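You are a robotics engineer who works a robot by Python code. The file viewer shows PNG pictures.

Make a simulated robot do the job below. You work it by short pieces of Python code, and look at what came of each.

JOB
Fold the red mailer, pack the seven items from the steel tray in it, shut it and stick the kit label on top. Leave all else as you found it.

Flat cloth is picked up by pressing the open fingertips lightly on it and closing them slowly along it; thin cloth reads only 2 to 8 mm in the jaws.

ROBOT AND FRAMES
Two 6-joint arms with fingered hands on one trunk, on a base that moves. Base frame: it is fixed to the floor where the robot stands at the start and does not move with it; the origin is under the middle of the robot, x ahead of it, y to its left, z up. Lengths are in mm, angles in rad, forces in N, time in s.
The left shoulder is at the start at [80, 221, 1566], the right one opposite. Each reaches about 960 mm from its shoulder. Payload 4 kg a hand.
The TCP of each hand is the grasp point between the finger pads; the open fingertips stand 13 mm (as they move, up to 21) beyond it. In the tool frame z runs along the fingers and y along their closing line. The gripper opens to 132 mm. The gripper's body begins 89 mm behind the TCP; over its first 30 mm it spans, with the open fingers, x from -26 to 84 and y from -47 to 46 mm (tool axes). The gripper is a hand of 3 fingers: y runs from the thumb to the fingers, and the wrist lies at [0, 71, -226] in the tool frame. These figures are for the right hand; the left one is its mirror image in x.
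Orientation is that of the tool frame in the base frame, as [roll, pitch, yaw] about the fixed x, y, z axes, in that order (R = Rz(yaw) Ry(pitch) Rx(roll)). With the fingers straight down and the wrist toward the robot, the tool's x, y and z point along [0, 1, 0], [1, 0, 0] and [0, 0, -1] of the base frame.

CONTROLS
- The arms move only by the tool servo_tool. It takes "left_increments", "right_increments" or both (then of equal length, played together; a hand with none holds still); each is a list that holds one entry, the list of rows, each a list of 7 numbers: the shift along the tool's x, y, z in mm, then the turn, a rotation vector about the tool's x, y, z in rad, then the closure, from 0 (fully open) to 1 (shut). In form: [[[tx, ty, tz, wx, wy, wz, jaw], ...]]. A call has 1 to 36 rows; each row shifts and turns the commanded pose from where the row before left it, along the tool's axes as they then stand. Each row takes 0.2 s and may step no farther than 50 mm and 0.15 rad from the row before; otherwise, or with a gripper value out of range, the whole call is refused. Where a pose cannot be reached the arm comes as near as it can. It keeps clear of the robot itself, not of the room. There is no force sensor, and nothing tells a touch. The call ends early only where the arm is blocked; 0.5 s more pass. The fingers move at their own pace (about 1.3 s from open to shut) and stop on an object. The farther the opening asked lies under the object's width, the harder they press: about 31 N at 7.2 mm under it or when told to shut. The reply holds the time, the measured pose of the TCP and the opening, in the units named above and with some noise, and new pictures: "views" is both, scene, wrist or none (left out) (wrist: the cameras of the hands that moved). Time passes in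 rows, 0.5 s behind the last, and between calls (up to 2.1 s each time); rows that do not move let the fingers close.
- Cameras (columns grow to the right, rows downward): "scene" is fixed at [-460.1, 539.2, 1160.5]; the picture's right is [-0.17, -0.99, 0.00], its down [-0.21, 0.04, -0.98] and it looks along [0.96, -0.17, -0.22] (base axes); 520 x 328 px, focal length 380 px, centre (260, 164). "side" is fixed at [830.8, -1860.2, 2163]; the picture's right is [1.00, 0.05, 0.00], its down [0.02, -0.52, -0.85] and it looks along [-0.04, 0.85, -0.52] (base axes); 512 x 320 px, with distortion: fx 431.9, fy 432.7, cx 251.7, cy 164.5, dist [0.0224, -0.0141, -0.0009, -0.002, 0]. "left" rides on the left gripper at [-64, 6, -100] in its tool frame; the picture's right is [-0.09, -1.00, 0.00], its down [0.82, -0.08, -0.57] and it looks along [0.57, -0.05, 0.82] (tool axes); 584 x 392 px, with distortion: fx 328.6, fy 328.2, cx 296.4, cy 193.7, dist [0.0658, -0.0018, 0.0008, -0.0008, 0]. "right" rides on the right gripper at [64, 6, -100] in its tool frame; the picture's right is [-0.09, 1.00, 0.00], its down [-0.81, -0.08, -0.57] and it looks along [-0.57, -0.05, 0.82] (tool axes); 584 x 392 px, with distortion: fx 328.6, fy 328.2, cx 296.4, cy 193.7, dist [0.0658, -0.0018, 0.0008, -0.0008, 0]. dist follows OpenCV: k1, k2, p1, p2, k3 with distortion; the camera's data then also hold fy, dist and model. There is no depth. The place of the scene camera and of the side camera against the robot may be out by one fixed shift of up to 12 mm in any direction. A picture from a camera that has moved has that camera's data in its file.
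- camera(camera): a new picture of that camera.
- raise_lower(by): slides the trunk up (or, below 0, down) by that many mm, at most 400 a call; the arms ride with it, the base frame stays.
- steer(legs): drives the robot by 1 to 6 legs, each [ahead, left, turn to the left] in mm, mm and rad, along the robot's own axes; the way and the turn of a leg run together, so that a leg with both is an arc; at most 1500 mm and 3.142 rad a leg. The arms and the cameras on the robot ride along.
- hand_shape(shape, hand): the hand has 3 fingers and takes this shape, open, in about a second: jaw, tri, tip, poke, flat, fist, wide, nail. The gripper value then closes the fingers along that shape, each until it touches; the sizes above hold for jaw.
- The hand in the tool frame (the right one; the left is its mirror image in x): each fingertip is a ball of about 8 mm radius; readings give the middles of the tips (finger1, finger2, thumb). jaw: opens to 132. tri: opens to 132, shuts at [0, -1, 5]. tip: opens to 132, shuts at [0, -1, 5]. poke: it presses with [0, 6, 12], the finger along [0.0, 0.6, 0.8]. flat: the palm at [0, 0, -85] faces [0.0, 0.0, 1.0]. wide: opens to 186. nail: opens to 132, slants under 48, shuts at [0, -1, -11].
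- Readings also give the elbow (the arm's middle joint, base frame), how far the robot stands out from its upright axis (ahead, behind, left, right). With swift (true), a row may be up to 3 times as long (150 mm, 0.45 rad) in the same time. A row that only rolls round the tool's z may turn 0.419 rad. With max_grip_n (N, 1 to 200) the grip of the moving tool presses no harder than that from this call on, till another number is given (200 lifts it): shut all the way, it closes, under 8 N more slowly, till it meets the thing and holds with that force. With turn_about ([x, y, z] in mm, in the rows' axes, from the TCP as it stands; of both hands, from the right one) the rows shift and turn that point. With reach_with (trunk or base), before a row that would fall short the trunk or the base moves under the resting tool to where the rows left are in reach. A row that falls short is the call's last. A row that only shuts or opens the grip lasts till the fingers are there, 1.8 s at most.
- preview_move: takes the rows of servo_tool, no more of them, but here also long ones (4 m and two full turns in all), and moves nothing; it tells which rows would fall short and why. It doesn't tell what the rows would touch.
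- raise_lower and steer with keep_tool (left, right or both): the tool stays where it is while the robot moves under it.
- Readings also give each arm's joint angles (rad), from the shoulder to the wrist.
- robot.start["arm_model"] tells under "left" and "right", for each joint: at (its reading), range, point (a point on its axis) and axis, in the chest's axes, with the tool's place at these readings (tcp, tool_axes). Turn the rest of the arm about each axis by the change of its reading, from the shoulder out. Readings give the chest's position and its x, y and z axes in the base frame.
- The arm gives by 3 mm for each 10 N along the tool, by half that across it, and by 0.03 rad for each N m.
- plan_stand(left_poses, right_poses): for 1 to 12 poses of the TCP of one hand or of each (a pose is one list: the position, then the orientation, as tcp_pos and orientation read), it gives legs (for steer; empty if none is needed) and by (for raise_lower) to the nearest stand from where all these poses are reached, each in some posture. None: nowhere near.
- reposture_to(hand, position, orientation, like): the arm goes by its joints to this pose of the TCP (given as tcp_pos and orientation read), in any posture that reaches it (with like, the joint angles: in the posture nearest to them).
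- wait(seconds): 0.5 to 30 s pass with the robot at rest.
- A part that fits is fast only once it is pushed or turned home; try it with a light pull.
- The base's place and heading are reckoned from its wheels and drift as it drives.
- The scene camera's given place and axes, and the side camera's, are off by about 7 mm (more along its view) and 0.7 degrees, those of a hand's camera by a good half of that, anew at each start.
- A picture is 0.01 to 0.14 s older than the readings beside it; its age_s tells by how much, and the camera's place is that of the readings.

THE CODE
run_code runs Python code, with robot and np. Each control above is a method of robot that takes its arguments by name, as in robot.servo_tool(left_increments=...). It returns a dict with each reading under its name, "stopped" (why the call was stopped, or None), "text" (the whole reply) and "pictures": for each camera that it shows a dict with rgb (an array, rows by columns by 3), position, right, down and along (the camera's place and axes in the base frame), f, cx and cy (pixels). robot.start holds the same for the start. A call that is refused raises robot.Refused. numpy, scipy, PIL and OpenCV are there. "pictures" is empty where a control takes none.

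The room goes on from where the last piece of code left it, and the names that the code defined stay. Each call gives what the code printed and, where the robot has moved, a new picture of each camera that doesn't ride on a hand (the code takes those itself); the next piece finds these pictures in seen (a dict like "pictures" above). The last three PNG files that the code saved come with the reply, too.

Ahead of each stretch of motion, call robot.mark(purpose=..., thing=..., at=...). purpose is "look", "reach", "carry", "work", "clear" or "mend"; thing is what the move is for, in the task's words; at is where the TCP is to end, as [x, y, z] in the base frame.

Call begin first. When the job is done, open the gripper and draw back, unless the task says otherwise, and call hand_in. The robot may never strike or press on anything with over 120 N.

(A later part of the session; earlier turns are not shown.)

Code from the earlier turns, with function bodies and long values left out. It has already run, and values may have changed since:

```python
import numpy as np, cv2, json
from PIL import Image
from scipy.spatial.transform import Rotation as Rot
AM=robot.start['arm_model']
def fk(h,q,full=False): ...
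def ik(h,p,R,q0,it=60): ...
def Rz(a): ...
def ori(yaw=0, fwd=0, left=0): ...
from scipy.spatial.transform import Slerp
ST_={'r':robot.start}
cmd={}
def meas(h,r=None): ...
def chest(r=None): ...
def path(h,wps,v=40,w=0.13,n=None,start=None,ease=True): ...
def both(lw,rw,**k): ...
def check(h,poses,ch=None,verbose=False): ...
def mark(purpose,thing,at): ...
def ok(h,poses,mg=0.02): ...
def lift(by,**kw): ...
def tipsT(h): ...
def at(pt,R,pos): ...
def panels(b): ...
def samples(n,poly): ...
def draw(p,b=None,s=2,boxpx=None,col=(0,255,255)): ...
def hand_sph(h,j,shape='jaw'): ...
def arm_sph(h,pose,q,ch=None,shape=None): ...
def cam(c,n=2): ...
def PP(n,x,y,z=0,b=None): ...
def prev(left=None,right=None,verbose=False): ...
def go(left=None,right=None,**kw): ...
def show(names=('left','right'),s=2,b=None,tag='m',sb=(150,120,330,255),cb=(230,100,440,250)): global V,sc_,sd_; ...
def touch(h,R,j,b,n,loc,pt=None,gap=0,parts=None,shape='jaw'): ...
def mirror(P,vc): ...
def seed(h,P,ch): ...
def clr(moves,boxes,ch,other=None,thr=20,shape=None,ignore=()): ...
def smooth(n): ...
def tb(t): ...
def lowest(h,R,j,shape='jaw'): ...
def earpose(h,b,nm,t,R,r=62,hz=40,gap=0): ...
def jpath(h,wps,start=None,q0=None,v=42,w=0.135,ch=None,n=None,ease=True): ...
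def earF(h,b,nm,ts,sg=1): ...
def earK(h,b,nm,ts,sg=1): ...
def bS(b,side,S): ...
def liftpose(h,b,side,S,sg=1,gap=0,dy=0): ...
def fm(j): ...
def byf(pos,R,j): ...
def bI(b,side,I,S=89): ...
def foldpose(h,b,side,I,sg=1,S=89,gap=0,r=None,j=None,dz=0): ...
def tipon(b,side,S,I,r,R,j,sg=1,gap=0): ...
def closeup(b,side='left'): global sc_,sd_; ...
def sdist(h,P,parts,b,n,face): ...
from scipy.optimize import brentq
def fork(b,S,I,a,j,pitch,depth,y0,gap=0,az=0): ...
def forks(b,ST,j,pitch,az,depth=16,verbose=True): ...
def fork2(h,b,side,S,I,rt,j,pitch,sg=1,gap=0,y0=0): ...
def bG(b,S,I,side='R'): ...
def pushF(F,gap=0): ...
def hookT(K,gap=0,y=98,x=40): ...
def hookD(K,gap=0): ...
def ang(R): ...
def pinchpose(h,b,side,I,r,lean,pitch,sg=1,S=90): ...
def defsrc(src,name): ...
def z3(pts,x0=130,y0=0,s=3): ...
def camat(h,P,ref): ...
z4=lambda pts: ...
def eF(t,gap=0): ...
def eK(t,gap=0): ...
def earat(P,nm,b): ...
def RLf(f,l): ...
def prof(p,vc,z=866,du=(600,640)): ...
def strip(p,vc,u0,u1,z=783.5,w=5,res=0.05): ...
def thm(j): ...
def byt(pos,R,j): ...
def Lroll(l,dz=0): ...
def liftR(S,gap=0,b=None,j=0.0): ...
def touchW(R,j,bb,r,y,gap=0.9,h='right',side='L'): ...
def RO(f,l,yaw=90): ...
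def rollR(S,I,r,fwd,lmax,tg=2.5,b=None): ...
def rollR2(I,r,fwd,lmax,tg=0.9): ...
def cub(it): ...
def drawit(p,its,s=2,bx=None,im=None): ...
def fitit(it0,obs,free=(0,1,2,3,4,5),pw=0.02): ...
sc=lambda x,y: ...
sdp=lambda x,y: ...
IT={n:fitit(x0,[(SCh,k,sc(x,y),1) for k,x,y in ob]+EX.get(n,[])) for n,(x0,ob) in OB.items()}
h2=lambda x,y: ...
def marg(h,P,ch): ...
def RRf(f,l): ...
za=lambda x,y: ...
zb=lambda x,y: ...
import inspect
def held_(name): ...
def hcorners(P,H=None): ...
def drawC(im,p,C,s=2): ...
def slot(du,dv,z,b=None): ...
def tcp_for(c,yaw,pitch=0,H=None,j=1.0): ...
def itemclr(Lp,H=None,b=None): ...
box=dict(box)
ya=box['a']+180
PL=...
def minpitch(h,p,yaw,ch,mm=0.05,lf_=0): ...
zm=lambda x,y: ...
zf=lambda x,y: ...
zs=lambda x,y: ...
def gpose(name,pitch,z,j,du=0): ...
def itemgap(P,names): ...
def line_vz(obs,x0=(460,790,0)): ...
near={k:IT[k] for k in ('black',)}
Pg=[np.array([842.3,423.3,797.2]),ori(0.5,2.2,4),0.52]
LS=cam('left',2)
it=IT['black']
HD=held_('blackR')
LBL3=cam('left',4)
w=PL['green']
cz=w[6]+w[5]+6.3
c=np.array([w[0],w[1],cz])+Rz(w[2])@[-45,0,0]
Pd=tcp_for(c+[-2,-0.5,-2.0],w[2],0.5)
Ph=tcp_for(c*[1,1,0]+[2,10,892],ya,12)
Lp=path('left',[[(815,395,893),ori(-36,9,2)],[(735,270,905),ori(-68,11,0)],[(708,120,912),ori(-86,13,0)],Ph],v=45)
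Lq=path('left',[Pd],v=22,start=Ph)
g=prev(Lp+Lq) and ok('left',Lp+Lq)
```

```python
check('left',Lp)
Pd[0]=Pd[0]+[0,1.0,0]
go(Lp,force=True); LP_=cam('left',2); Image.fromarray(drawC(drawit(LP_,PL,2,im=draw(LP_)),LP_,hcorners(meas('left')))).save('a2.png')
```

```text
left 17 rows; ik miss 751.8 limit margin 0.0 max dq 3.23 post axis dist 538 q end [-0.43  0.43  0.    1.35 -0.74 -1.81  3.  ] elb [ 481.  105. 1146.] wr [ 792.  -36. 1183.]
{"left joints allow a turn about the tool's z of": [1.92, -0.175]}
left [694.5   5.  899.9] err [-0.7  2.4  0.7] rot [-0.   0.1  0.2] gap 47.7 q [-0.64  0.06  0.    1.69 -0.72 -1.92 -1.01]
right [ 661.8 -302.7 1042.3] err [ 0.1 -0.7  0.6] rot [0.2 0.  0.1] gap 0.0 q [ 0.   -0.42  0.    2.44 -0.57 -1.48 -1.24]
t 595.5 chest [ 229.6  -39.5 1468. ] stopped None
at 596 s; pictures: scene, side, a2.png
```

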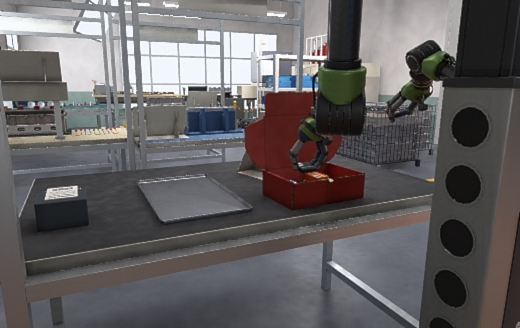

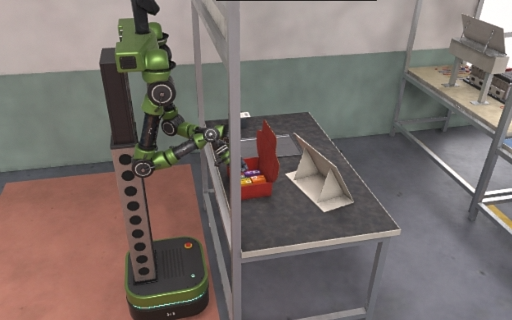

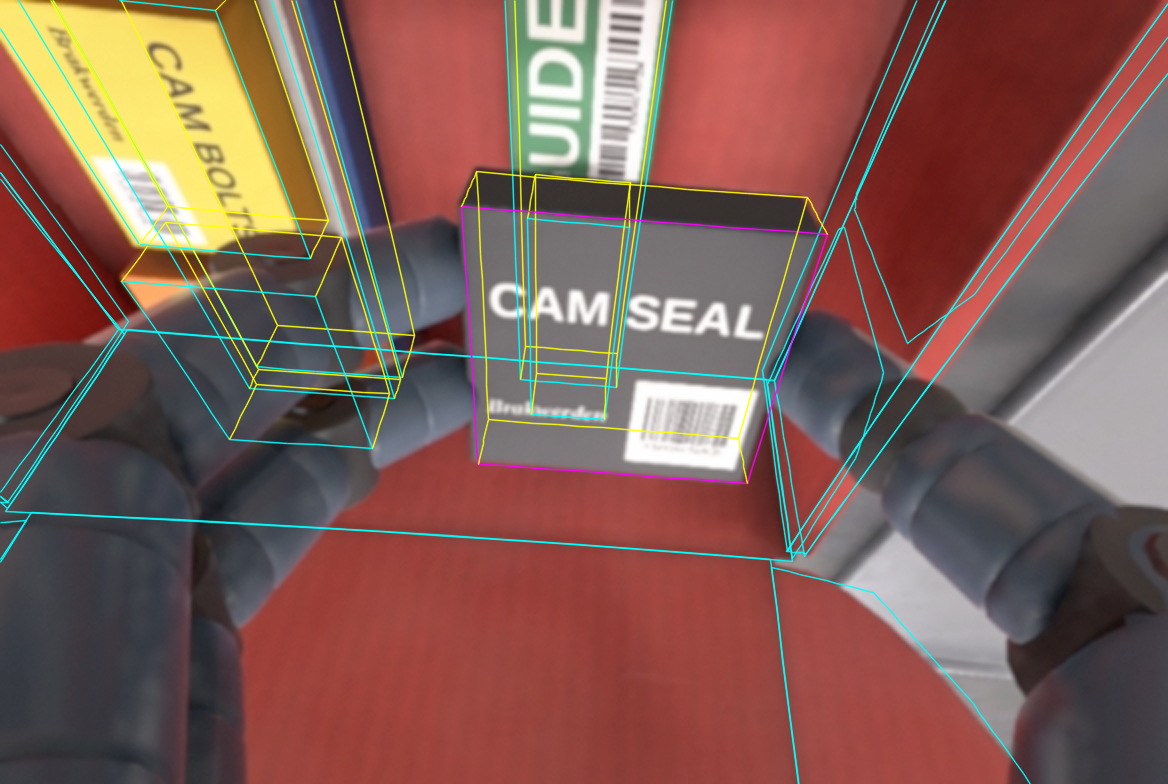

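```python
Pd[0]=np.array([694.5,-8.3,814.0])
go(path('left',[Pd],v=22))
mark('clear','black item (cam seal)',Pd[0]+[0,0,90])
go([[Pd[0],Pd[1],0.53]]*2,quiet=True)
LQ_=cam('left',2); Image.fromarray(drawC(drawit(LQ_,PL,2,im=draw(LQ_)),LQ_,hcorners(meas('left')))).save('a2.png')
C_=hcorners(meas('left')); PL['black']=np.r_[C_.mean(0)[:2],2,IT['black'][3:6],801.9]; print(PL['black'].round(1))
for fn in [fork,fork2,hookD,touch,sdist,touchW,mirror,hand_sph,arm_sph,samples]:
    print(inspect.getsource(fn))
```

```text
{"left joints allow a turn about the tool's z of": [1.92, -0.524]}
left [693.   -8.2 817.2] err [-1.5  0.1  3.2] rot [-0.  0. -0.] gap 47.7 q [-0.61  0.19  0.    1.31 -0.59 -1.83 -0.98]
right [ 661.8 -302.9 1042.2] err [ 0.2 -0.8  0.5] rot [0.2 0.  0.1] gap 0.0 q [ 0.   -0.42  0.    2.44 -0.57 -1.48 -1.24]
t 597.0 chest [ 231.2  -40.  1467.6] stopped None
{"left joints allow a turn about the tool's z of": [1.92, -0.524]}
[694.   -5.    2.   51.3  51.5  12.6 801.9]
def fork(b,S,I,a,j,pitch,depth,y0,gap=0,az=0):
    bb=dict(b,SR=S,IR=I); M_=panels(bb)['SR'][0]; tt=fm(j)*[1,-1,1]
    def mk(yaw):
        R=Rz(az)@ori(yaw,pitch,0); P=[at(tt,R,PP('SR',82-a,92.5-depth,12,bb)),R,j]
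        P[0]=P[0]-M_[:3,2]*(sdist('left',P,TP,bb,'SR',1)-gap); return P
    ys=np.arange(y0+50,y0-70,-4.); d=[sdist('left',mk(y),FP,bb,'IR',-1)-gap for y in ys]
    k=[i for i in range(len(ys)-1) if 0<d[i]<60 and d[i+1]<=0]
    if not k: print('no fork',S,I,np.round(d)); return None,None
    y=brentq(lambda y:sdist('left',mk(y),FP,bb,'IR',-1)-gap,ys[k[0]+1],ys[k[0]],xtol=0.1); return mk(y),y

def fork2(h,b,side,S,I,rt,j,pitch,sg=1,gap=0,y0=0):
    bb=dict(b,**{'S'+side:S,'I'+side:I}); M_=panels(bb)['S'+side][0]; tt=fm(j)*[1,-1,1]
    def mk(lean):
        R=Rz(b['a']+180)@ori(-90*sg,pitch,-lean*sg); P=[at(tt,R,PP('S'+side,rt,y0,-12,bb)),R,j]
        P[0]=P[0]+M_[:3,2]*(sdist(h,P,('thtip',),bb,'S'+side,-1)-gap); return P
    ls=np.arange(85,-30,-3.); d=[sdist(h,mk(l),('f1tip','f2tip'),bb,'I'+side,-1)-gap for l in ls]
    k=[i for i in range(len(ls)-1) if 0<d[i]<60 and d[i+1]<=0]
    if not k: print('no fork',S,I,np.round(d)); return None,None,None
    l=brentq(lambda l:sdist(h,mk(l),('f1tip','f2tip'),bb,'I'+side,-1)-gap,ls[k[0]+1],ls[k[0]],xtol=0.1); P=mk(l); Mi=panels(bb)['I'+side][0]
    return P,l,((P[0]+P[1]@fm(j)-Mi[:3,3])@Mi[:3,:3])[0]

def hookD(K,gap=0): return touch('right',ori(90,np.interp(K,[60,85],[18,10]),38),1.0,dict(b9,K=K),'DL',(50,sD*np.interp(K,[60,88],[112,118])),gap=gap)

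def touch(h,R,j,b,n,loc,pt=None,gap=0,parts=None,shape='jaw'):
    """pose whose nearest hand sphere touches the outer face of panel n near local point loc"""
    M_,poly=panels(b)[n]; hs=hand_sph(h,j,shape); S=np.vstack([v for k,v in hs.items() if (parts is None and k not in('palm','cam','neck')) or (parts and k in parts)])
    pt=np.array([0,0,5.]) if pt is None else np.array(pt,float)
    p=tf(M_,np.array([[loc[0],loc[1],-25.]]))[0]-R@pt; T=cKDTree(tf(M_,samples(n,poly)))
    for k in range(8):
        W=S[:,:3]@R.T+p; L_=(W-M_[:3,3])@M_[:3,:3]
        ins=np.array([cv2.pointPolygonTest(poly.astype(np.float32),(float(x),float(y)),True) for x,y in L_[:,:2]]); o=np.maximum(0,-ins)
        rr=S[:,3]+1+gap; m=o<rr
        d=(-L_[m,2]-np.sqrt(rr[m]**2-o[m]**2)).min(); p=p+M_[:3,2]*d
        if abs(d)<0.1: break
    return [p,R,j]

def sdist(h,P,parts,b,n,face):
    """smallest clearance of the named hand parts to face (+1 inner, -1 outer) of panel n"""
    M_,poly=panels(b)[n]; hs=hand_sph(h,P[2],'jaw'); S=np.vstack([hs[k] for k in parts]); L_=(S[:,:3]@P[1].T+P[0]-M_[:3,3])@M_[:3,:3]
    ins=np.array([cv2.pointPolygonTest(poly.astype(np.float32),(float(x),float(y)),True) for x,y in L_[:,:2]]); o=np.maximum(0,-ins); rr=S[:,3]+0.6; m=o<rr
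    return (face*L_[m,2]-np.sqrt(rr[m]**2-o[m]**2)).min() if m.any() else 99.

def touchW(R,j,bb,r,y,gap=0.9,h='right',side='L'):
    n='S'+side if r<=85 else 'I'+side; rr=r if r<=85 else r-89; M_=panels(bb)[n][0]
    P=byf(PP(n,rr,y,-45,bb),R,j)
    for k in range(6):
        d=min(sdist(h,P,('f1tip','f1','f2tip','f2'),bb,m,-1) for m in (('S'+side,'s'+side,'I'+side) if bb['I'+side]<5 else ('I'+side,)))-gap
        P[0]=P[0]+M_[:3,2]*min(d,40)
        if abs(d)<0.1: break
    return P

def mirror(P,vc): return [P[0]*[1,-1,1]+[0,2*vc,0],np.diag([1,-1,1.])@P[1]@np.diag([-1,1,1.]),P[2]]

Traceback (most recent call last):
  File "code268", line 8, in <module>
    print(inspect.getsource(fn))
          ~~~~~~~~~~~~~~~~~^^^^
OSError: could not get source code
at 598 s; pictures: scene, side, a2.png
```

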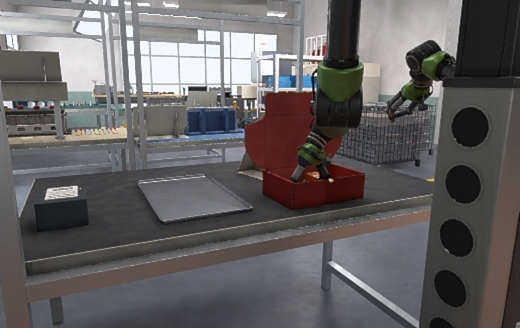

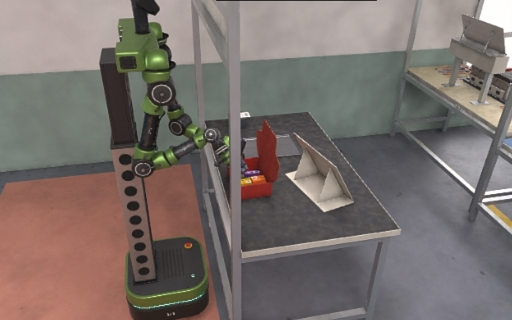

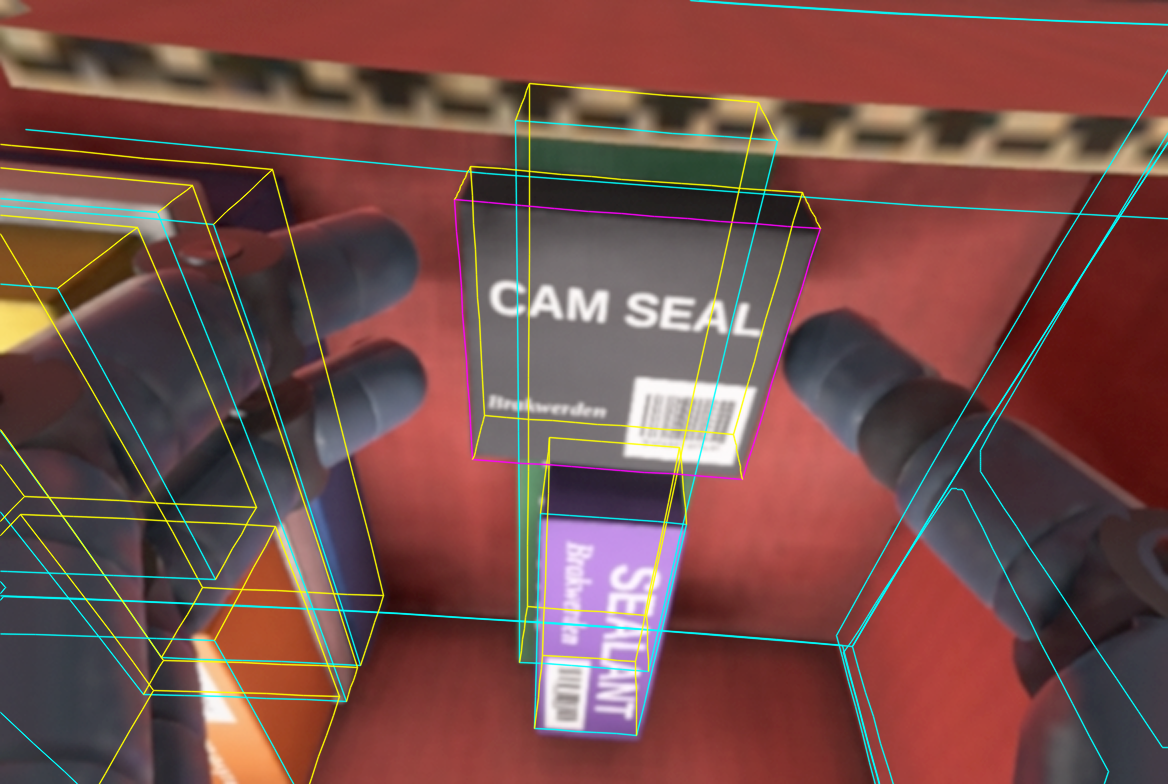

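```python
hs=hand_sph('left',0.82,'jaw')
for k,v in hs.items(): print(k,v.round(0).tolist())
print(ST_['r'].keys())
print({k:v for k,v in ST_['r'].items() if 'elbow' in k or 'stand' in k})
print(np.array(AM['left']['point']).round(0), AM['left']['tcp'])
def frameyz(y,z):
    z=np.array(z,float); z/=np.linalg.norm(z); y=np.array(y,float); y-=z*(y@z); y/=np.linalg.norm(y); return np.c_[np.cross(y,z),y,z]
c0,Rc0=chest()
for zc in (1380,1468,1550):
    ch=(np.array([c0[0],c0[1],zc]),Rc0)
    for fw,dn in ((0,0),(15,10),(25,20)):
        out=[]
        for T_,ro in ((0,30),(30,75),(64,110),(112,115)):
            p=np.array([836-42*np.sin(np.radians(T_)),62,1046+42*np.cos(np.radians(T_))])
            R=frameyz([np.cos(np.radians(ro)),0,np.sin(np.radians(ro))],[np.tan(np.radians(fw)),-1,-np.tan(np.radians(dn))])
            e,m,q=marg('left',[p,R],ch); out.append('%.0f/%.2f %s'%(e,m,q[4:].round(1)))
        print(zc,fw,dn,out)
```

```text
f1tip [[-12.0, 20.0, 5.0, 8.0], [-12.0, 23.0, 2.0, 8.0], [-12.0, 27.0, -1.0, 8.0], [-12.0, 30.0, -4.0, 8.0], [-12.0, 33.0, -7.0, 8.0], [-12.0, 36.0, -11.0, 8.0]]
f1 [[-12.0, 36.0, -11.0, 10.0], [-12.0, 39.0, -16.0, 10.0], [-12.0, 42.0, -21.0, 10.0], [-12.0, 45.0, -26.0, 10.0], [-12.0, 47.0, -31.0, 10.0], [-12.0, 50.0, -36.0, 10.0], [-12.0, 53.0, -41.0, 10.0], [-12.0, 53.0, -41.0, 12.0], [-12.0, 51.0, -47.0, 12.0], [-12.0, 48.0, -53.0, 12.0], [-12.0, 45.0, -59.0, 12.0], [-12.0, 43.0, -64.0, 12.0], [-12.0, 40.0, -70.0, 12.0], [-12.0, 37.0, -76.0, 12.0], [-12.0, 35.0, -82.0, 12.0], [-12.0, 32.0, -88.0, 12.0]]
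f2tip [[12.0, 20.0, 5.0, 8.0], [12.0, 23.0, 2.0, 8.0], [12.0, 27.0, -1.0, 8.0], [12.0, 30.0, -4.0, 8.0], [12.0, 33.0, -7.0, 8.0], [12.0, 36.0, -11.0, 8.0]]
f2 [[12.0, 36.0, -11.0, 10.0], [12.0, 39.0, -16.0, 10.0], [12.0, 42.0, -21.0, 10.0], [12.0, 45.0, -26.0, 10.0], [12.0, 47.0, -31.0, 10.0], [12.0, 50.0, -36.0, 10.0], [12.0, 53.0, -41.0, 10.0], [12.0, 53.0, -41.0, 12.0], [12.0, 51.0, -47.0, 12.0], [12.0, 48.0, -53.0, 12.0], [12.0, 45.0, -59.0, 12.0], [12.0, 43.0, -64.0, 12.0], [12.0, 40.0, -70.0, 12.0], [12.0, 37.0, -76.0, 12.0], [12.0, 35.0, -82.0, 12.0], [12.0, 32.0, -88.0, 12.0]]
thtip [[0.0, -20.0, 5.0, 8.0], [0.0, -23.0, 2.0, 8.0], [0.0, -27.0, -1.0, 8.0], [0.0, -30.0, -4.0, 8.0], [0.0, -33.0, -7.0, 8.0], [0.0, -36.0, -11.0, 8.0]]
th [[0.0, -36.0, -11.0, 10.0], [0.0, -39.0, -16.0, 10.0], [0.0, -42.0, -21.0, 10.0], [0.0, -45.0, -26.0, 10.0], [0.0, -47.0, -31.0, 10.0], [0.0, -50.0, -36.0, 10.0], [0.0, -53.0, -41.0, 10.0], [0.0, -53.0, -41.0, 12.0], [0.0, -51.0, -47.0, 12.0], [0.0, -48.0, -53.0, 12.0], [0.0, -45.0, -59.0, 12.0], [0.0, -43.0, -64.0, 12.0], [0.0, -40.0, -70.0, 12.0], [0.0, -37.0, -76.0, 12.0], [0.0, -35.0, -82.0, 12.0], [0.0, -32.0, -88.0, 12.0]]
palm [[0.0, -22.0, -113.0, 28.0], [0.0, -7.0, -113.0, 28.0], [0.0, 9.0, -113.0, 28.0], [0.0, 24.0, -113.0, 28.0], [0.0, -22.0, -125.0, 28.0], [0.0, -7.0, -125.0, 28.0], [0.0, 9.0, -125.0, 28.0], [0.0, 24.0, -125.0, 28.0]]
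cam [[-40.0, 6.0, -108.0, 16.0], [-48.0, 6.0, -106.0, 16.0], [-55.0, 6.0, -105.0, 16.0], [-62.0, 6.0, -104.0, 16.0], [-70.0, 6.0, -102.0, 16.0]]
neck [[0.0, 25.0, -145.0, 33.0], [0.0, 34.0, -161.0, 33.0], [0.0, 43.0, -177.0, 33.0], [0.0, 53.0, -194.0, 33.0], [0.0, 62.0, -210.0, 33.0], [0.0, 71.0, -226.0, 33.0]]
dict_keys(['stopped', 'text', 'time_s', 'left_tcp_pos', 'left_orientation', 'left_finger_gap', 'left_shape', 'left_fingertips', 'left_joint angles', 'left_elbow', 'right_tcp_pos', 'right_orientation', 'right_finger_gap', 'right_shape', 'right_fingertips', 'right_joint angles', 'right_elbow', "left joints allow a turn about the tool's z of", 'trunk travel left (down, up)', 'robot x, y, heading', 'stands out', 'chest position', 'chest axes', 'pictures'])
{'left_elbow': [348.9, 221.0, 1104.3], 'right_elbow': [252.3, -198.8, 1110.1], 'stands out': [505.0, 290.0, 320.0, 329.0]}
[[  74.  222.  104.]
 [  74.  222.    0.]
 [ 142.  222.  -90.]
 [ 330.  222. -276.]
 [ 441.  222. -310.]
 [ 674.  222. -302.]
 [ 660.  222. -370.]] [721.1, 221.7, -533.2]
1380 0 0 ['121/0.00 [ 1.3 -2.  -0.5]', '31/0.00 [ 1.  -2.  -1.2]', '0/0.25 [ 0.9 -1.8 -1.7]', '0/0.35 [ 0.9 -1.7 -1.8]']
1380 15 10 ['79/0.00 [ 1.3 -2.  -0.2]', '19/0.00 [ 0.9 -2.  -0.9]', '0/0.28 [ 0.7 -1.7 -1.4]', '0/0.42 [ 0.7 -1.6 -1.6]']
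1380 25 20 ['65/0.00 [ 1.1 -2.  -0.1]', '29/0.00 [ 0.7 -2.  -0.7]', '0/0.23 [ 0.5 -1.8 -1.2]', '0/0.38 [ 0.4 -1.6 -1.4]']
1468 0 0 ['80/0.00 [ 1.  -2.  -0.9]', '0/0.04 [ 0.9 -2.  -1.4]', '0/0.39 [ 0.9 -1.6 -1.9]', '0/0.50 [ 0.9 -1.5 -2. ]']
1468 15 10 ['49/0.00 [ 1.1 -2.  -0.5]', '0/0.10 [ 0.8 -1.9 -1.1]', '0/0.48 [ 0.7 -1.5 -1.6]', '0/0.61 [ 0.7 -1.4 -1.7]']
1468 25 20 ['29/0.00 [ 1.  -2.  -0.3]', '0/0.09 [ 0.6 -1.9 -0.9]', '0/0.46 [ 0.5 -1.5 -1.4]', '0/0.61 [ 0.5 -1.4 -1.5]']
1550 0 0 ['16/0.00 [ 0.9 -2.  -1.1]', '0/0.21 [ 0.8 -1.8 -1.6]', '0/0.54 [ 0.9 -1.5 -2.1]', '0/0.65 [ 1.  -1.4 -2.2]']
1550 15 10 ['7/0.00 [ 1.  -2.  -0.7]', '0/0.27 [ 0.7 -1.7 -1.3]', '0/0.66 [ 0.7 -1.4 -1.7]', '0/0.79 [ 0.7 -1.2 -1.9]']
1550 25 20 ['0/0.04 [ 0.9 -2.  -0.5]', '0/0.28 [ 0.6 -1.7 -1. ]', '0/0.67 [ 0.5 -1.3 -1.5]', '0/0.83 [ 0.5 -1.2 -1.6]']
at 598 s; pictures: none, as the robot has not moved
```

```python
print(ST_['r']['trunk travel left (down, up)'])
src=inspect.getsource(panels).replace("rect(182,128)","rect(b.get('LL',180),128)").replace("child(ML,(182,0,0),0,b['T']),np.array([[0,-126],[62,-126],[75,-118],[79,-105],[79,105],[75,118],[62,126],[0,126]])","child(ML,(b.get('LL',180),0,0),0,b['T']),np.array([[0,-124],[60,-124],[72,-118],[77,-106],[77,106],[72,118],[60,124],[0,124]])").replace("[[0,3],[35,9],[59,42],[73,70],[73,146],[0,174]]","[[0,3],[20,6],[38,16],[54,33],[66,53],[73,75],[73,146],[0,174]]")
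defsrc(src,'panels')
def tfork(h,b,T_,L_,roll,rf,j=0.82,fw=12,dn=10,yc=107,gap=0.9):
    sg=1 if h=='left' else -1; bb=dict(b,T=T_,L=L_); Rb=Rz(b['a']+180)
    R=Rb@frameyz([np.cos(np.radians(roll)),0,np.sin(np.radians(roll))],[np.tan(np.radians(fw)),-sg,-np.tan(np.radians(dn))])
    M_=panels(bb)['T'][0]; tips_=[fm(j)+[s*12,0,0] for s in (-1,1)]; ft=max(tips_,key=lambda t:(R@t)@M_[:3,0])
    P=[at(ft,R,PP('T',rf,sg*yc,-14,bb)),R,j]
    for k in range(3): P[0]=P[0]+M_[:3,2]*(sdist(h,P,('f1tip','f2tip','f1','f2'),bb,'T',-1)-gap)
    th=(P[0]+R@thm(j)-M_[:3,3])@M_[:3,:3]
    return P,sdist(h,P,('thtip','th'),bb,'T',1)-0.9,th,bb
for T_ in (0,30,60,75):
    print(T_,[(ro-T_,round(r[1],1),r[2].round(0).tolist()) for ro in T_+np.array([30,38,42,46]) for r in [tfork('left',box,T_,0,ro,60)]])
```

```text
[-721.0, 119.0]
0 [(30, 7.8, [28.0, 107.0, 18.0]), (38, 3.3, [24.0, 109.0, 14.0]), (42, 1.0, [23.0, 110.0, 12.0]), (46, -1.5, [22.0, 110.0, 9.0])]
30 [(30, 8.6, [29.0, 113.0, 19.0]), (38, 4.2, [26.0, 114.0, 15.0]), (42, 1.8, [24.0, 115.0, 12.0]), (46, -0.7, [23.0, 115.0, 10.0])]
60 [(30, 8.6, [30.0, 117.0, 19.0]), (38, 4.0, [26.0, 118.0, 14.0]), (42, 1.5, [25.0, 118.0, 12.0]), (46, -1.2, [23.0, 119.0, 9.0])]
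75 [(30, 8.2, [30.0, 119.0, 19.0]), (38, 3.5, [26.0, 119.0, 14.0]), (42, 0.9, [25.0, 119.0, 11.0]), (46, -1.8, [23.0, 119.0, 8.0])]
at 598 s; pictures: none, as the robot has not moved
```

```python
chH=(np.array([c0[0],c0[1],1578.]),Rc0)
def centre_fork(h,b,roll,r,y,j=0.82,fw=12,dn=10):
    P,_,_,bb=tfork(h,b,0,b['L'],roll,60,j,fw,dn); sg=1 if h=='left' else -1
    return [at(np.array([0,0,4.5]),P[1],PP('T',r,sg*y,0,bb)),P[1],j]
for fw,dn in ((0,0),(10,0),(10,8),(18,5),(18,12)):
    out=[]
    for h in ('left','right'):
        for P in (centre_fork(h,box,22,44,150,fw=fw,dn=dn),centre_fork(h,box,25,44,104,fw=fw,dn=dn),tfork(h,box,0,0,43,60,fw=fw,dn=dn,yc=100)[0],tfork(h,box,110,3,120,55,fw=fw,dn=dn,yc=100)[0]):
            e,m,q=marg(h,P,chH); out.append('%.0f/%.2f el %.2f'%(e,m,q[3]))
    print(fw,dn,out)
```

```text
0 0 ['39/0.00 el 0.43', '30/0.00 el 0.43', '23/0.06 el 0.52', '0/0.62 el 0.94', '63/0.00 el 0.43', '41/0.00 el 0.43', '43/0.00 el 0.48', '0/0.51 el 0.78']
10 0 ['17/0.00 el 0.57', '9/0.04 el 0.42', '0/0.19 el 0.54', '0/0.76 el 1.12', '27/0.00 el 0.43', '25/0.00 el 0.46', '12/0.00 el 0.03', '0/0.67 el 1.00']
10 8 ['0/0.03 el 0.06', '0/0.03 el 0.58', '0/0.13 el 0.78', '0/0.89 el 1.26', '17/0.00 el 0.53', '8/0.01 el 0.41', '0/0.14 el 0.53', '0/0.78 el 1.16']
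18 5 ['0/0.02 el 0.69', '0/0.08 el 0.80', '0/0.21 el 0.94', '0/0.98 el 1.32', '3/0.10 el 0.15', '0/0.06 el 0.56', '0/0.17 el 0.77', '0/0.87 el 1.23']
18 12 ['2/0.00 el 0.86', '0/0.06 el 0.94', '0/0.17 el 1.06', '0/0.97 el 1.42', '4/0.00 el 0.60', '0/0.02 el 0.77', '0/0.13 el 0.92', '0/0.89 el 1.33']
at 598 s; pictures: none, as the robot has not moved
```

```python
JT=0.80
def tlead(h,b,T_,L_,rf,j,fw,dn,yc):
    return brentq(lambda ro:tfork(h,b,T_,L_,ro,rf,j,fw,dn,yc)[1],T_+L_+15,T_+L_+62,xtol=0.1)
def tuckseq(h,b,fw0=24,dn=3,Tmax=110,romax=116):
    out=[]; bs=[]; info=[]
    for T_ in np.r_[0:Tmax:7.,Tmax]:
        L_=b['L']+np.interp(T_,[0,20],[0,3]); fw=np.interp(T_,[0,70],[fw0,16]); rf=np.interp(T_,[0,68,110],[61,61,56])
        ro=min(tlead(h,b,min(T_,75),L_,61,JT,fw,dn,99),romax)
        P,d,th,bb=tfork(h,b,T_,L_,ro,rf,JT,fw,dn,99); out.append(P); bs.append(bb); info.append((T_,round(ro),round(d,1),th.round(0).tolist()))
    return out,bs,info
TQ={};
for h in ('left','right'):
    TQ[h],bsT,info=tuckseq(h,box); print(info)
    for P in (centre_fork(h,box,25,42,150,JT,24,3),centre_fork(h,box,27,42,104,JT,24,3),TQ[h][0]):
        e,m,q=marg(h,P,chH); print(h,P[0].round(0),'%.0f/%.2f el %.2f'%(e,m,q[3]))
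clr(TQ,bsT,chH,thr=25,ignore=('T',))
for h in TQ:
    print([round(sdist(h,P,('f1','f2'),b,'T',-1)) for P,b in zip(TQ[h],bsT)],[round(sdist(h,P,('th',),b,'T',1)) for P,b in zip(TQ[h],bsT)])
```

```text
[(0.0, 40, 0.0, [21.0, 92.0, 11.0]), (7.0, 50, 0.0, [21.0, 95.0, 11.0]), (14.0, 59, 0.0, [20.0, 98.0, 11.0]), (21.0, 68, -0.0, [20.0, 101.0, 11.0]), (28.0, 76, -0.0, [21.0, 103.0, 11.0]), (35.0, 84, -0.0, [21.0, 105.0, 11.0]), (42.0, 92, -0.0, [21.0, 106.0, 11.0]), (49.0, 99, -0.0, [21.0, 108.0, 11.0]), (56.0, 106, -0.0, [22.0, 109.0, 10.0]), (63.0, 113, -0.0, [22.0, 110.0, 10.0]), (70.0, 116, 2.5, [23.0, 110.0, 13.0]), (77.0, 116, 6.9, [25.0, 110.0, 17.0]), (84.0, 116, 11.0, [28.0, 110.0, 21.0]), (91.0, 116, 14.5, [31.0, 110.0, 25.0]), (98.0, 116, 17.6, [35.0, 110.0, 28.0]), (105.0, 116, 20.1, [39.0, 110.0, 30.0]), (110.0, 116, 21.5, [42.0, 110.0, 32.0])]
left [ 841.  105. 1087.] 0/0.09 el 0.86
left [ 843.   59. 1087.] 0/0.17 el 0.94
left [ 846.   53. 1082.] 0/0.27 el 1.02
[(0.0, 40, 0.0, [21.0, -92.0, 11.0]), (7.0, 50, 0.0, [21.0, -95.0, 11.0]), (14.0, 59, 0.0, [20.0, -98.0, 11.0]), (21.0, 68, -0.0, [20.0, -101.0, 11.0]), (28.0, 76, -0.0, [21.0, -103.0, 11.0]), (35.0, 84, -0.0, [21.0, -105.0, 11.0]), (42.0, 92, -0.0, [21.0, -106.0, 11.0]), (49.0, 99, -0.0, [21.0, -108.0, 11.0]), (56.0, 106, -0.0, [22.0, -109.0, 10.0]), (63.0, 113, -0.0, [22.0, -110.0, 10.0]), (70.0, 116, 2.5, [23.0, -110.0, 13.0]), (77.0, 116, 6.9, [25.0, -110.0, 17.0]), (84.0, 116, 11.0, [28.0, -110.0, 21.0]), (91.0, 116, 14.5, [31.0, -110.0, 25.0]), (98.0, 116, 17.6, [35.0, -110.0, 28.0]), (105.0, 116, 20.1, [39.0, -110.0, 30.0]), (110.0, 116, 21.5, [42.0, -110.0, 32.0])]
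right [ 852. -203. 1087.] 0/0.06 el 0.60
right [ 850. -157. 1087.] 0/0.11 el 0.76
right [ 853. -150. 1082.] 0/0.21 el 0.87
l.thtip-L 13@0 | l.th-L 13@9 | l.th-DR 13@9 | r.thtip-L 13@0 | r.th-L 13@9 | r.th-DL 13@9 | l.thtip-DR 15@9 | r.thtip-DL 15@9
{'left': ('miss 0.0 margin 0.27', [0.19, 0.1, 0.0, 1.25, 0.93, -1.06, -2.03]), 'right': ('miss 0.0 margin 0.21', [0.26, 0.18, 0.0, 1.14, 0.94, -1.15, -2.13])}
[2, 3, 3, 4, 5, 5, 6, 7, 7, 8, 9, 11, 12, 14, 15, 16, 16] [15, 15, 15, 14, 14, 13, 12, 12, 11, 11, 13, 18, 23, 27, 30, 32, 34]
[2, 3, 3, 4, 5, 5, 6, 7, 7, 8, 9, 11, 12, 14, 15, 16, 16] [15, 15, 15, 14, 14, 13, 12, 12, 11, 11, 13, 18, 23, 27, 30, 32, 34]
at 598 s; pictures: none, as the robot has not moved
```

```python
lift(110)
LU=cam('left',3); Image.fromarray(drawit(LU,PL,2,im=draw(LU))).save('a1.png')
HL=centre_fork('left',box,25,42,152,JT,24,3); HR=centre_fork('right',box,25,42,152,JT,25,3)
print(ang(HL[1]),ang(HR[1]))
def slerp(Ra,Rb,t): return Slerp([0,1],Rot.from_matrix([Ra,Rb]))(t).as_matrix()
mv=both([[(700,70,990),slerp(cmd['left'][1],HL[1],0.3),0.62],[(765,140,1075),slerp(cmd['left'][1],HL[1],0.72),0.75],HL],[[(770,-255,1115),slerp(cmd['right'][1],HR[1],0.6),JT],HR],v=42)
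print(len(mv['left']),prev(**mv),[ok(h,mv[h]) for h in mv]); clr(mv,[box],chest(),thr=40)
```

```text
left [693.6  -8.1 926.2] err [0. 0. 0.] rot [0. 0. 0.] gap 61.0 q [-0.61  0.19  0.    1.31 -0.59 -1.82 -0.98]
right [ 661.3 -302.2 1151.5] err [0. 0. 0.] rot [0. 0. 0.] gap 0.0 q [ 0.   -0.42  0.    2.44 -0.57 -1.47 -1.24]
t 600.1 chest [ 228.9  -40.5 1578.2] stopped None
[-26.6  26.  -87. ] [27. 23. 87.]
left hand would fall short: row 7, 8, 9, 10, 11, 12 (row 7: joint 5 at its end (1 is at the shoulder); short by 12.0 mm and 0.07 rad; another posture of the arm reaches the last pose; with reach_with the robot looks for a place from which the rows are in reach)
right hand would fall short: row 8, 9, 10, 11, 12, 13 (row 8: joint 5 at its end (1 is at the shoulder); short by 13.0 mm and 0.14 rad; another posture of the arm reaches the last pose; with reach_with the robot looks for a place from which the rows are in reach)
17 False [False, False]
l.thtip-T 16@16 | r.thtip-T 16@16 | r.elbow-body 21@1 | l.f1tip-T 24@16 | r.f1tip-T 24@16 | r.thtip-L 28@16 | l.thtip-L 29@16 | l.f2tip-T 34@16 | l.th-T 34@16 | r.f2tip-T 34@15 | r.th-T 34@16 | l.thtip-DR 35@16 | r.thtip-DL 35@16 | l.th-L 38@16 | r.th-L 38@16
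{'left': ('miss 44.6 margin 0.00', [0.3, 0.46, 0.0, 0.84, 1.08, -1.92, -0.8]), 'right': ('miss 23.8 margin 0.00', [0.33, 0.59, 0.0, 0.62, 1.01, -1.93, -0.93])}
at 600 s; pictures: scene, side, a1.png
```

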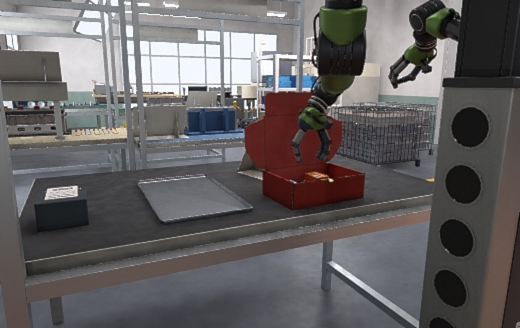

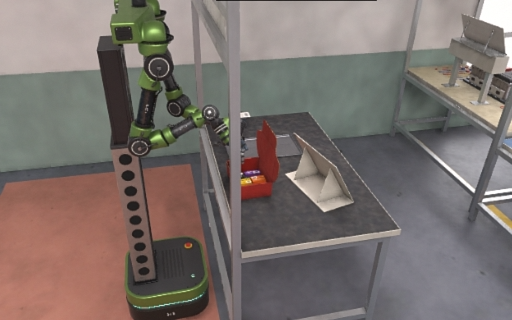

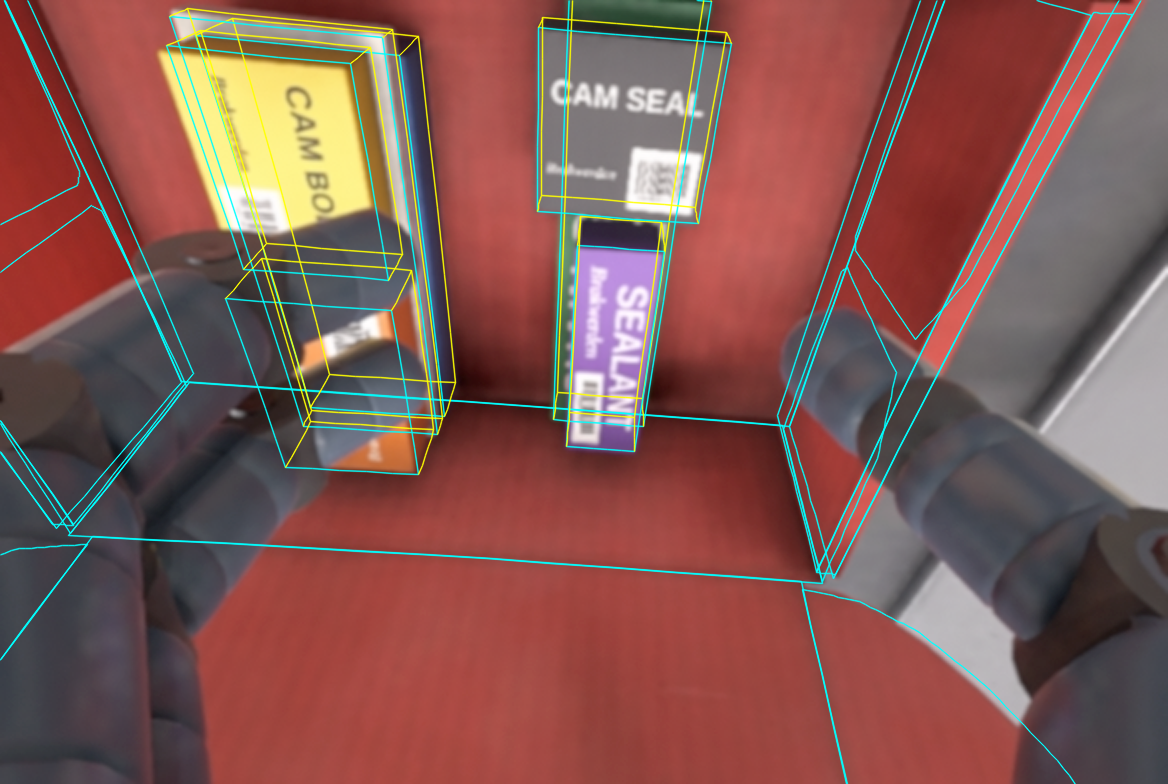

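```python
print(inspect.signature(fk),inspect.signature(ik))
def qpose(h,q,ch=None):
    c,Rch=ch or chest(); r=fk(h,q); return c+Rch@r[0],Rch@r[1]
def jway(h,targets,k=5,start=None):
    """waypoints that follow a straight line in the joints through the target poses"""
    ch=chest(); c,Rch=ch; P=start or cmd[h]; q=np.array(ST_['r'][h+'_joint angles']) if start is None else seed(h,P,ch)
    q=ik(h,Rch.T@(P[0]-c),Rch.T@P[1],q)[0]; out=[]
    for Q in targets:
        q2=marg(h,Q,ch)[2]
        for t in np.arange(1,k)/k:
            p,R=qpose(h,q+(q2-q)*t,ch); out.append([p,R,P[2]+(Q[2]-P[2])*t])
        out.append(Q); q,P=q2,Q
    return out
wl=jway('left',[HL]); wr=jway('right',[HR])
for w_ in wl+wr: print(w_[0].round(0),ang(w_[1]))
mv=both(wl,wr,v=42)
print(len(mv['left']),prev(**mv),[ok(h,mv[h]) for h in mv]); clr(mv,[box],chest(),thr=40)
```

```text
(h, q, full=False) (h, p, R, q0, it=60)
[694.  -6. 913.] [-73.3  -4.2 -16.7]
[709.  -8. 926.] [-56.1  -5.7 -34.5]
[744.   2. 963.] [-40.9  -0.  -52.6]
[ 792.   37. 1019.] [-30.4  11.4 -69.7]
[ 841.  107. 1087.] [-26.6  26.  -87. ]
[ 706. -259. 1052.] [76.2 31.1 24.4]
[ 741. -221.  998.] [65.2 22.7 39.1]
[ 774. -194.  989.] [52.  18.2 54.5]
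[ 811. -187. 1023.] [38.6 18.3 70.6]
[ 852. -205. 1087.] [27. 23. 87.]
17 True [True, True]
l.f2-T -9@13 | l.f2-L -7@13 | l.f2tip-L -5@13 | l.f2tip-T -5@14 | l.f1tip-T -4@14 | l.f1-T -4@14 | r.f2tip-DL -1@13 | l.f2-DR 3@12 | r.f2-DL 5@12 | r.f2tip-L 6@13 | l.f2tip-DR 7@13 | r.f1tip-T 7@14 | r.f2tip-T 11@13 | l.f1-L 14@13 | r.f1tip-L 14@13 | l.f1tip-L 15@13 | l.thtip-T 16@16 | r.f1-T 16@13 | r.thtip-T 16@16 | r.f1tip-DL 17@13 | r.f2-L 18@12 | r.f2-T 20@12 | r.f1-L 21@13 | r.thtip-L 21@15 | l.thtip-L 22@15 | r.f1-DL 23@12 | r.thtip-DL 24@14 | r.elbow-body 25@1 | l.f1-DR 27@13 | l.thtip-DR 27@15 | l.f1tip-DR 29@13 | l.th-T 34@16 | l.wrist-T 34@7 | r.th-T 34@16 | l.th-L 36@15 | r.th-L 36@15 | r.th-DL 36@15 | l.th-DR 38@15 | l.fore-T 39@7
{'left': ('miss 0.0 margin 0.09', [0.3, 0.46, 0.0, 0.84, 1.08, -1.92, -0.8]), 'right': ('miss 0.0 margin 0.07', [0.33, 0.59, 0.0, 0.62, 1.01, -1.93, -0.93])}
at 600 s; pictures: scene, side
```

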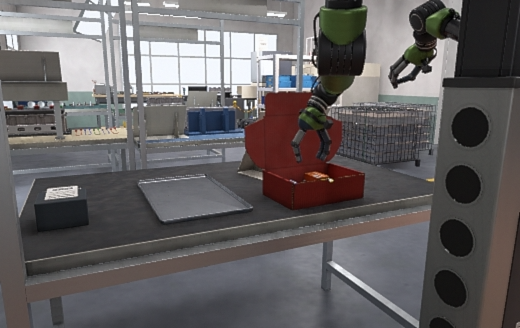

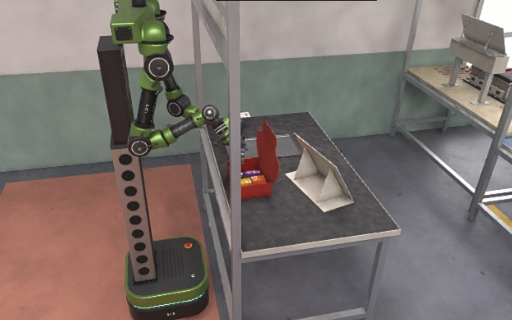

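```python
def sideR(h,roll,fw,dn):
    sg=1 if h=='left' else -1
    return Rz(box['a']+180)@frameyz([np.cos(np.radians(roll)),0,np.sin(np.radians(roll))],[np.tan(np.radians(fw)),-sg,-np.tan(np.radians(dn))])
VL=sideR('left',70,35,18); VR=sideR('right',65,35,15)
wl=[[(715,60,985),slerp(cmd['left'][1],VL,0.5),0.65],[(780,115,1075),VL,0.78],[(822,122,1090),sideR('left',42,28,6),JT],HL]
wr=[[(780,-235,1100),VR,JT],[(833,-220,1092),sideR('right',42,28,6),JT],HR]
mv=both(wl,wr,v=42)
print(len(mv['left']),prev(**mv),[ok(h,mv[h]) for h in mv]); clr(mv,[box],chest(),thr=34)
```

```text
20 True [True, True]
l.thtip-T 16@19 | r.thtip-T 16@19 | r.elbow-body 17@2 | l.f1tip-T 24@19 | r.f1tip-T 24@19 | r.thtip-L 28@19 | l.thtip-L 29@19
{'left': ('miss 0.0 margin 0.09', [0.3, 0.46, 0.0, 0.84, 1.08, -1.92, -0.8]), 'right': ('miss 0.0 margin 0.07', [0.33, 0.59, 0.0, 0.62, 1.01, -1.93, -0.93])}
at 600 s; pictures: scene, side
```

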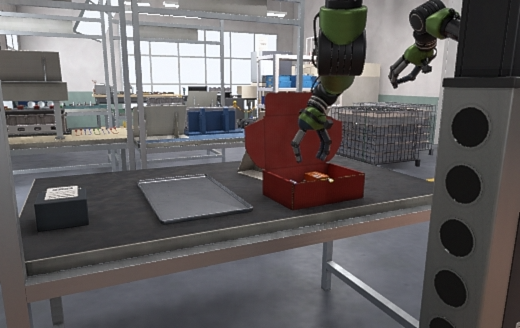

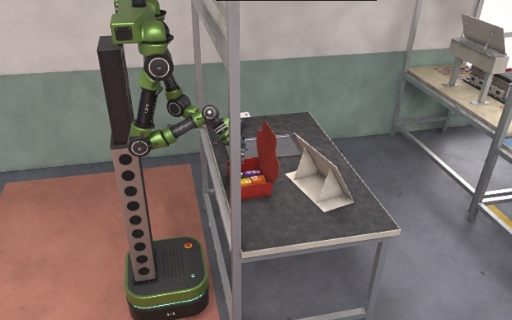

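```python
mark('reach','tuck flap of the mailer',TQ['left'][0][0])
go(**mv); show()
```

```text
{"left joints allow a turn about the tool's z of": [2.269, -0.175], "right joints allow a turn about the tool's z of": [0.349, -2.269]}
left [ 840.1  108.8 1087.6] err [-0.8  1.8  0.7] rot [0.  0.1 0.1] gap 28.1 q [ 0.3   0.42  0.    0.91  1.08 -1.93 -0.78]
right [ 851.9 -204.3 1088.3] err [0.2 0.6 1.4] rot [-0.1 -0.3  0. ] gap 25.0 q [ 0.34  0.53  0.    0.73  1.02 -1.96 -0.89]
t 605.6 chest [ 232.8  -39.9 1579.1] stopped None
at 606 s; pictures: scene, side, m1.png, m2.png
```

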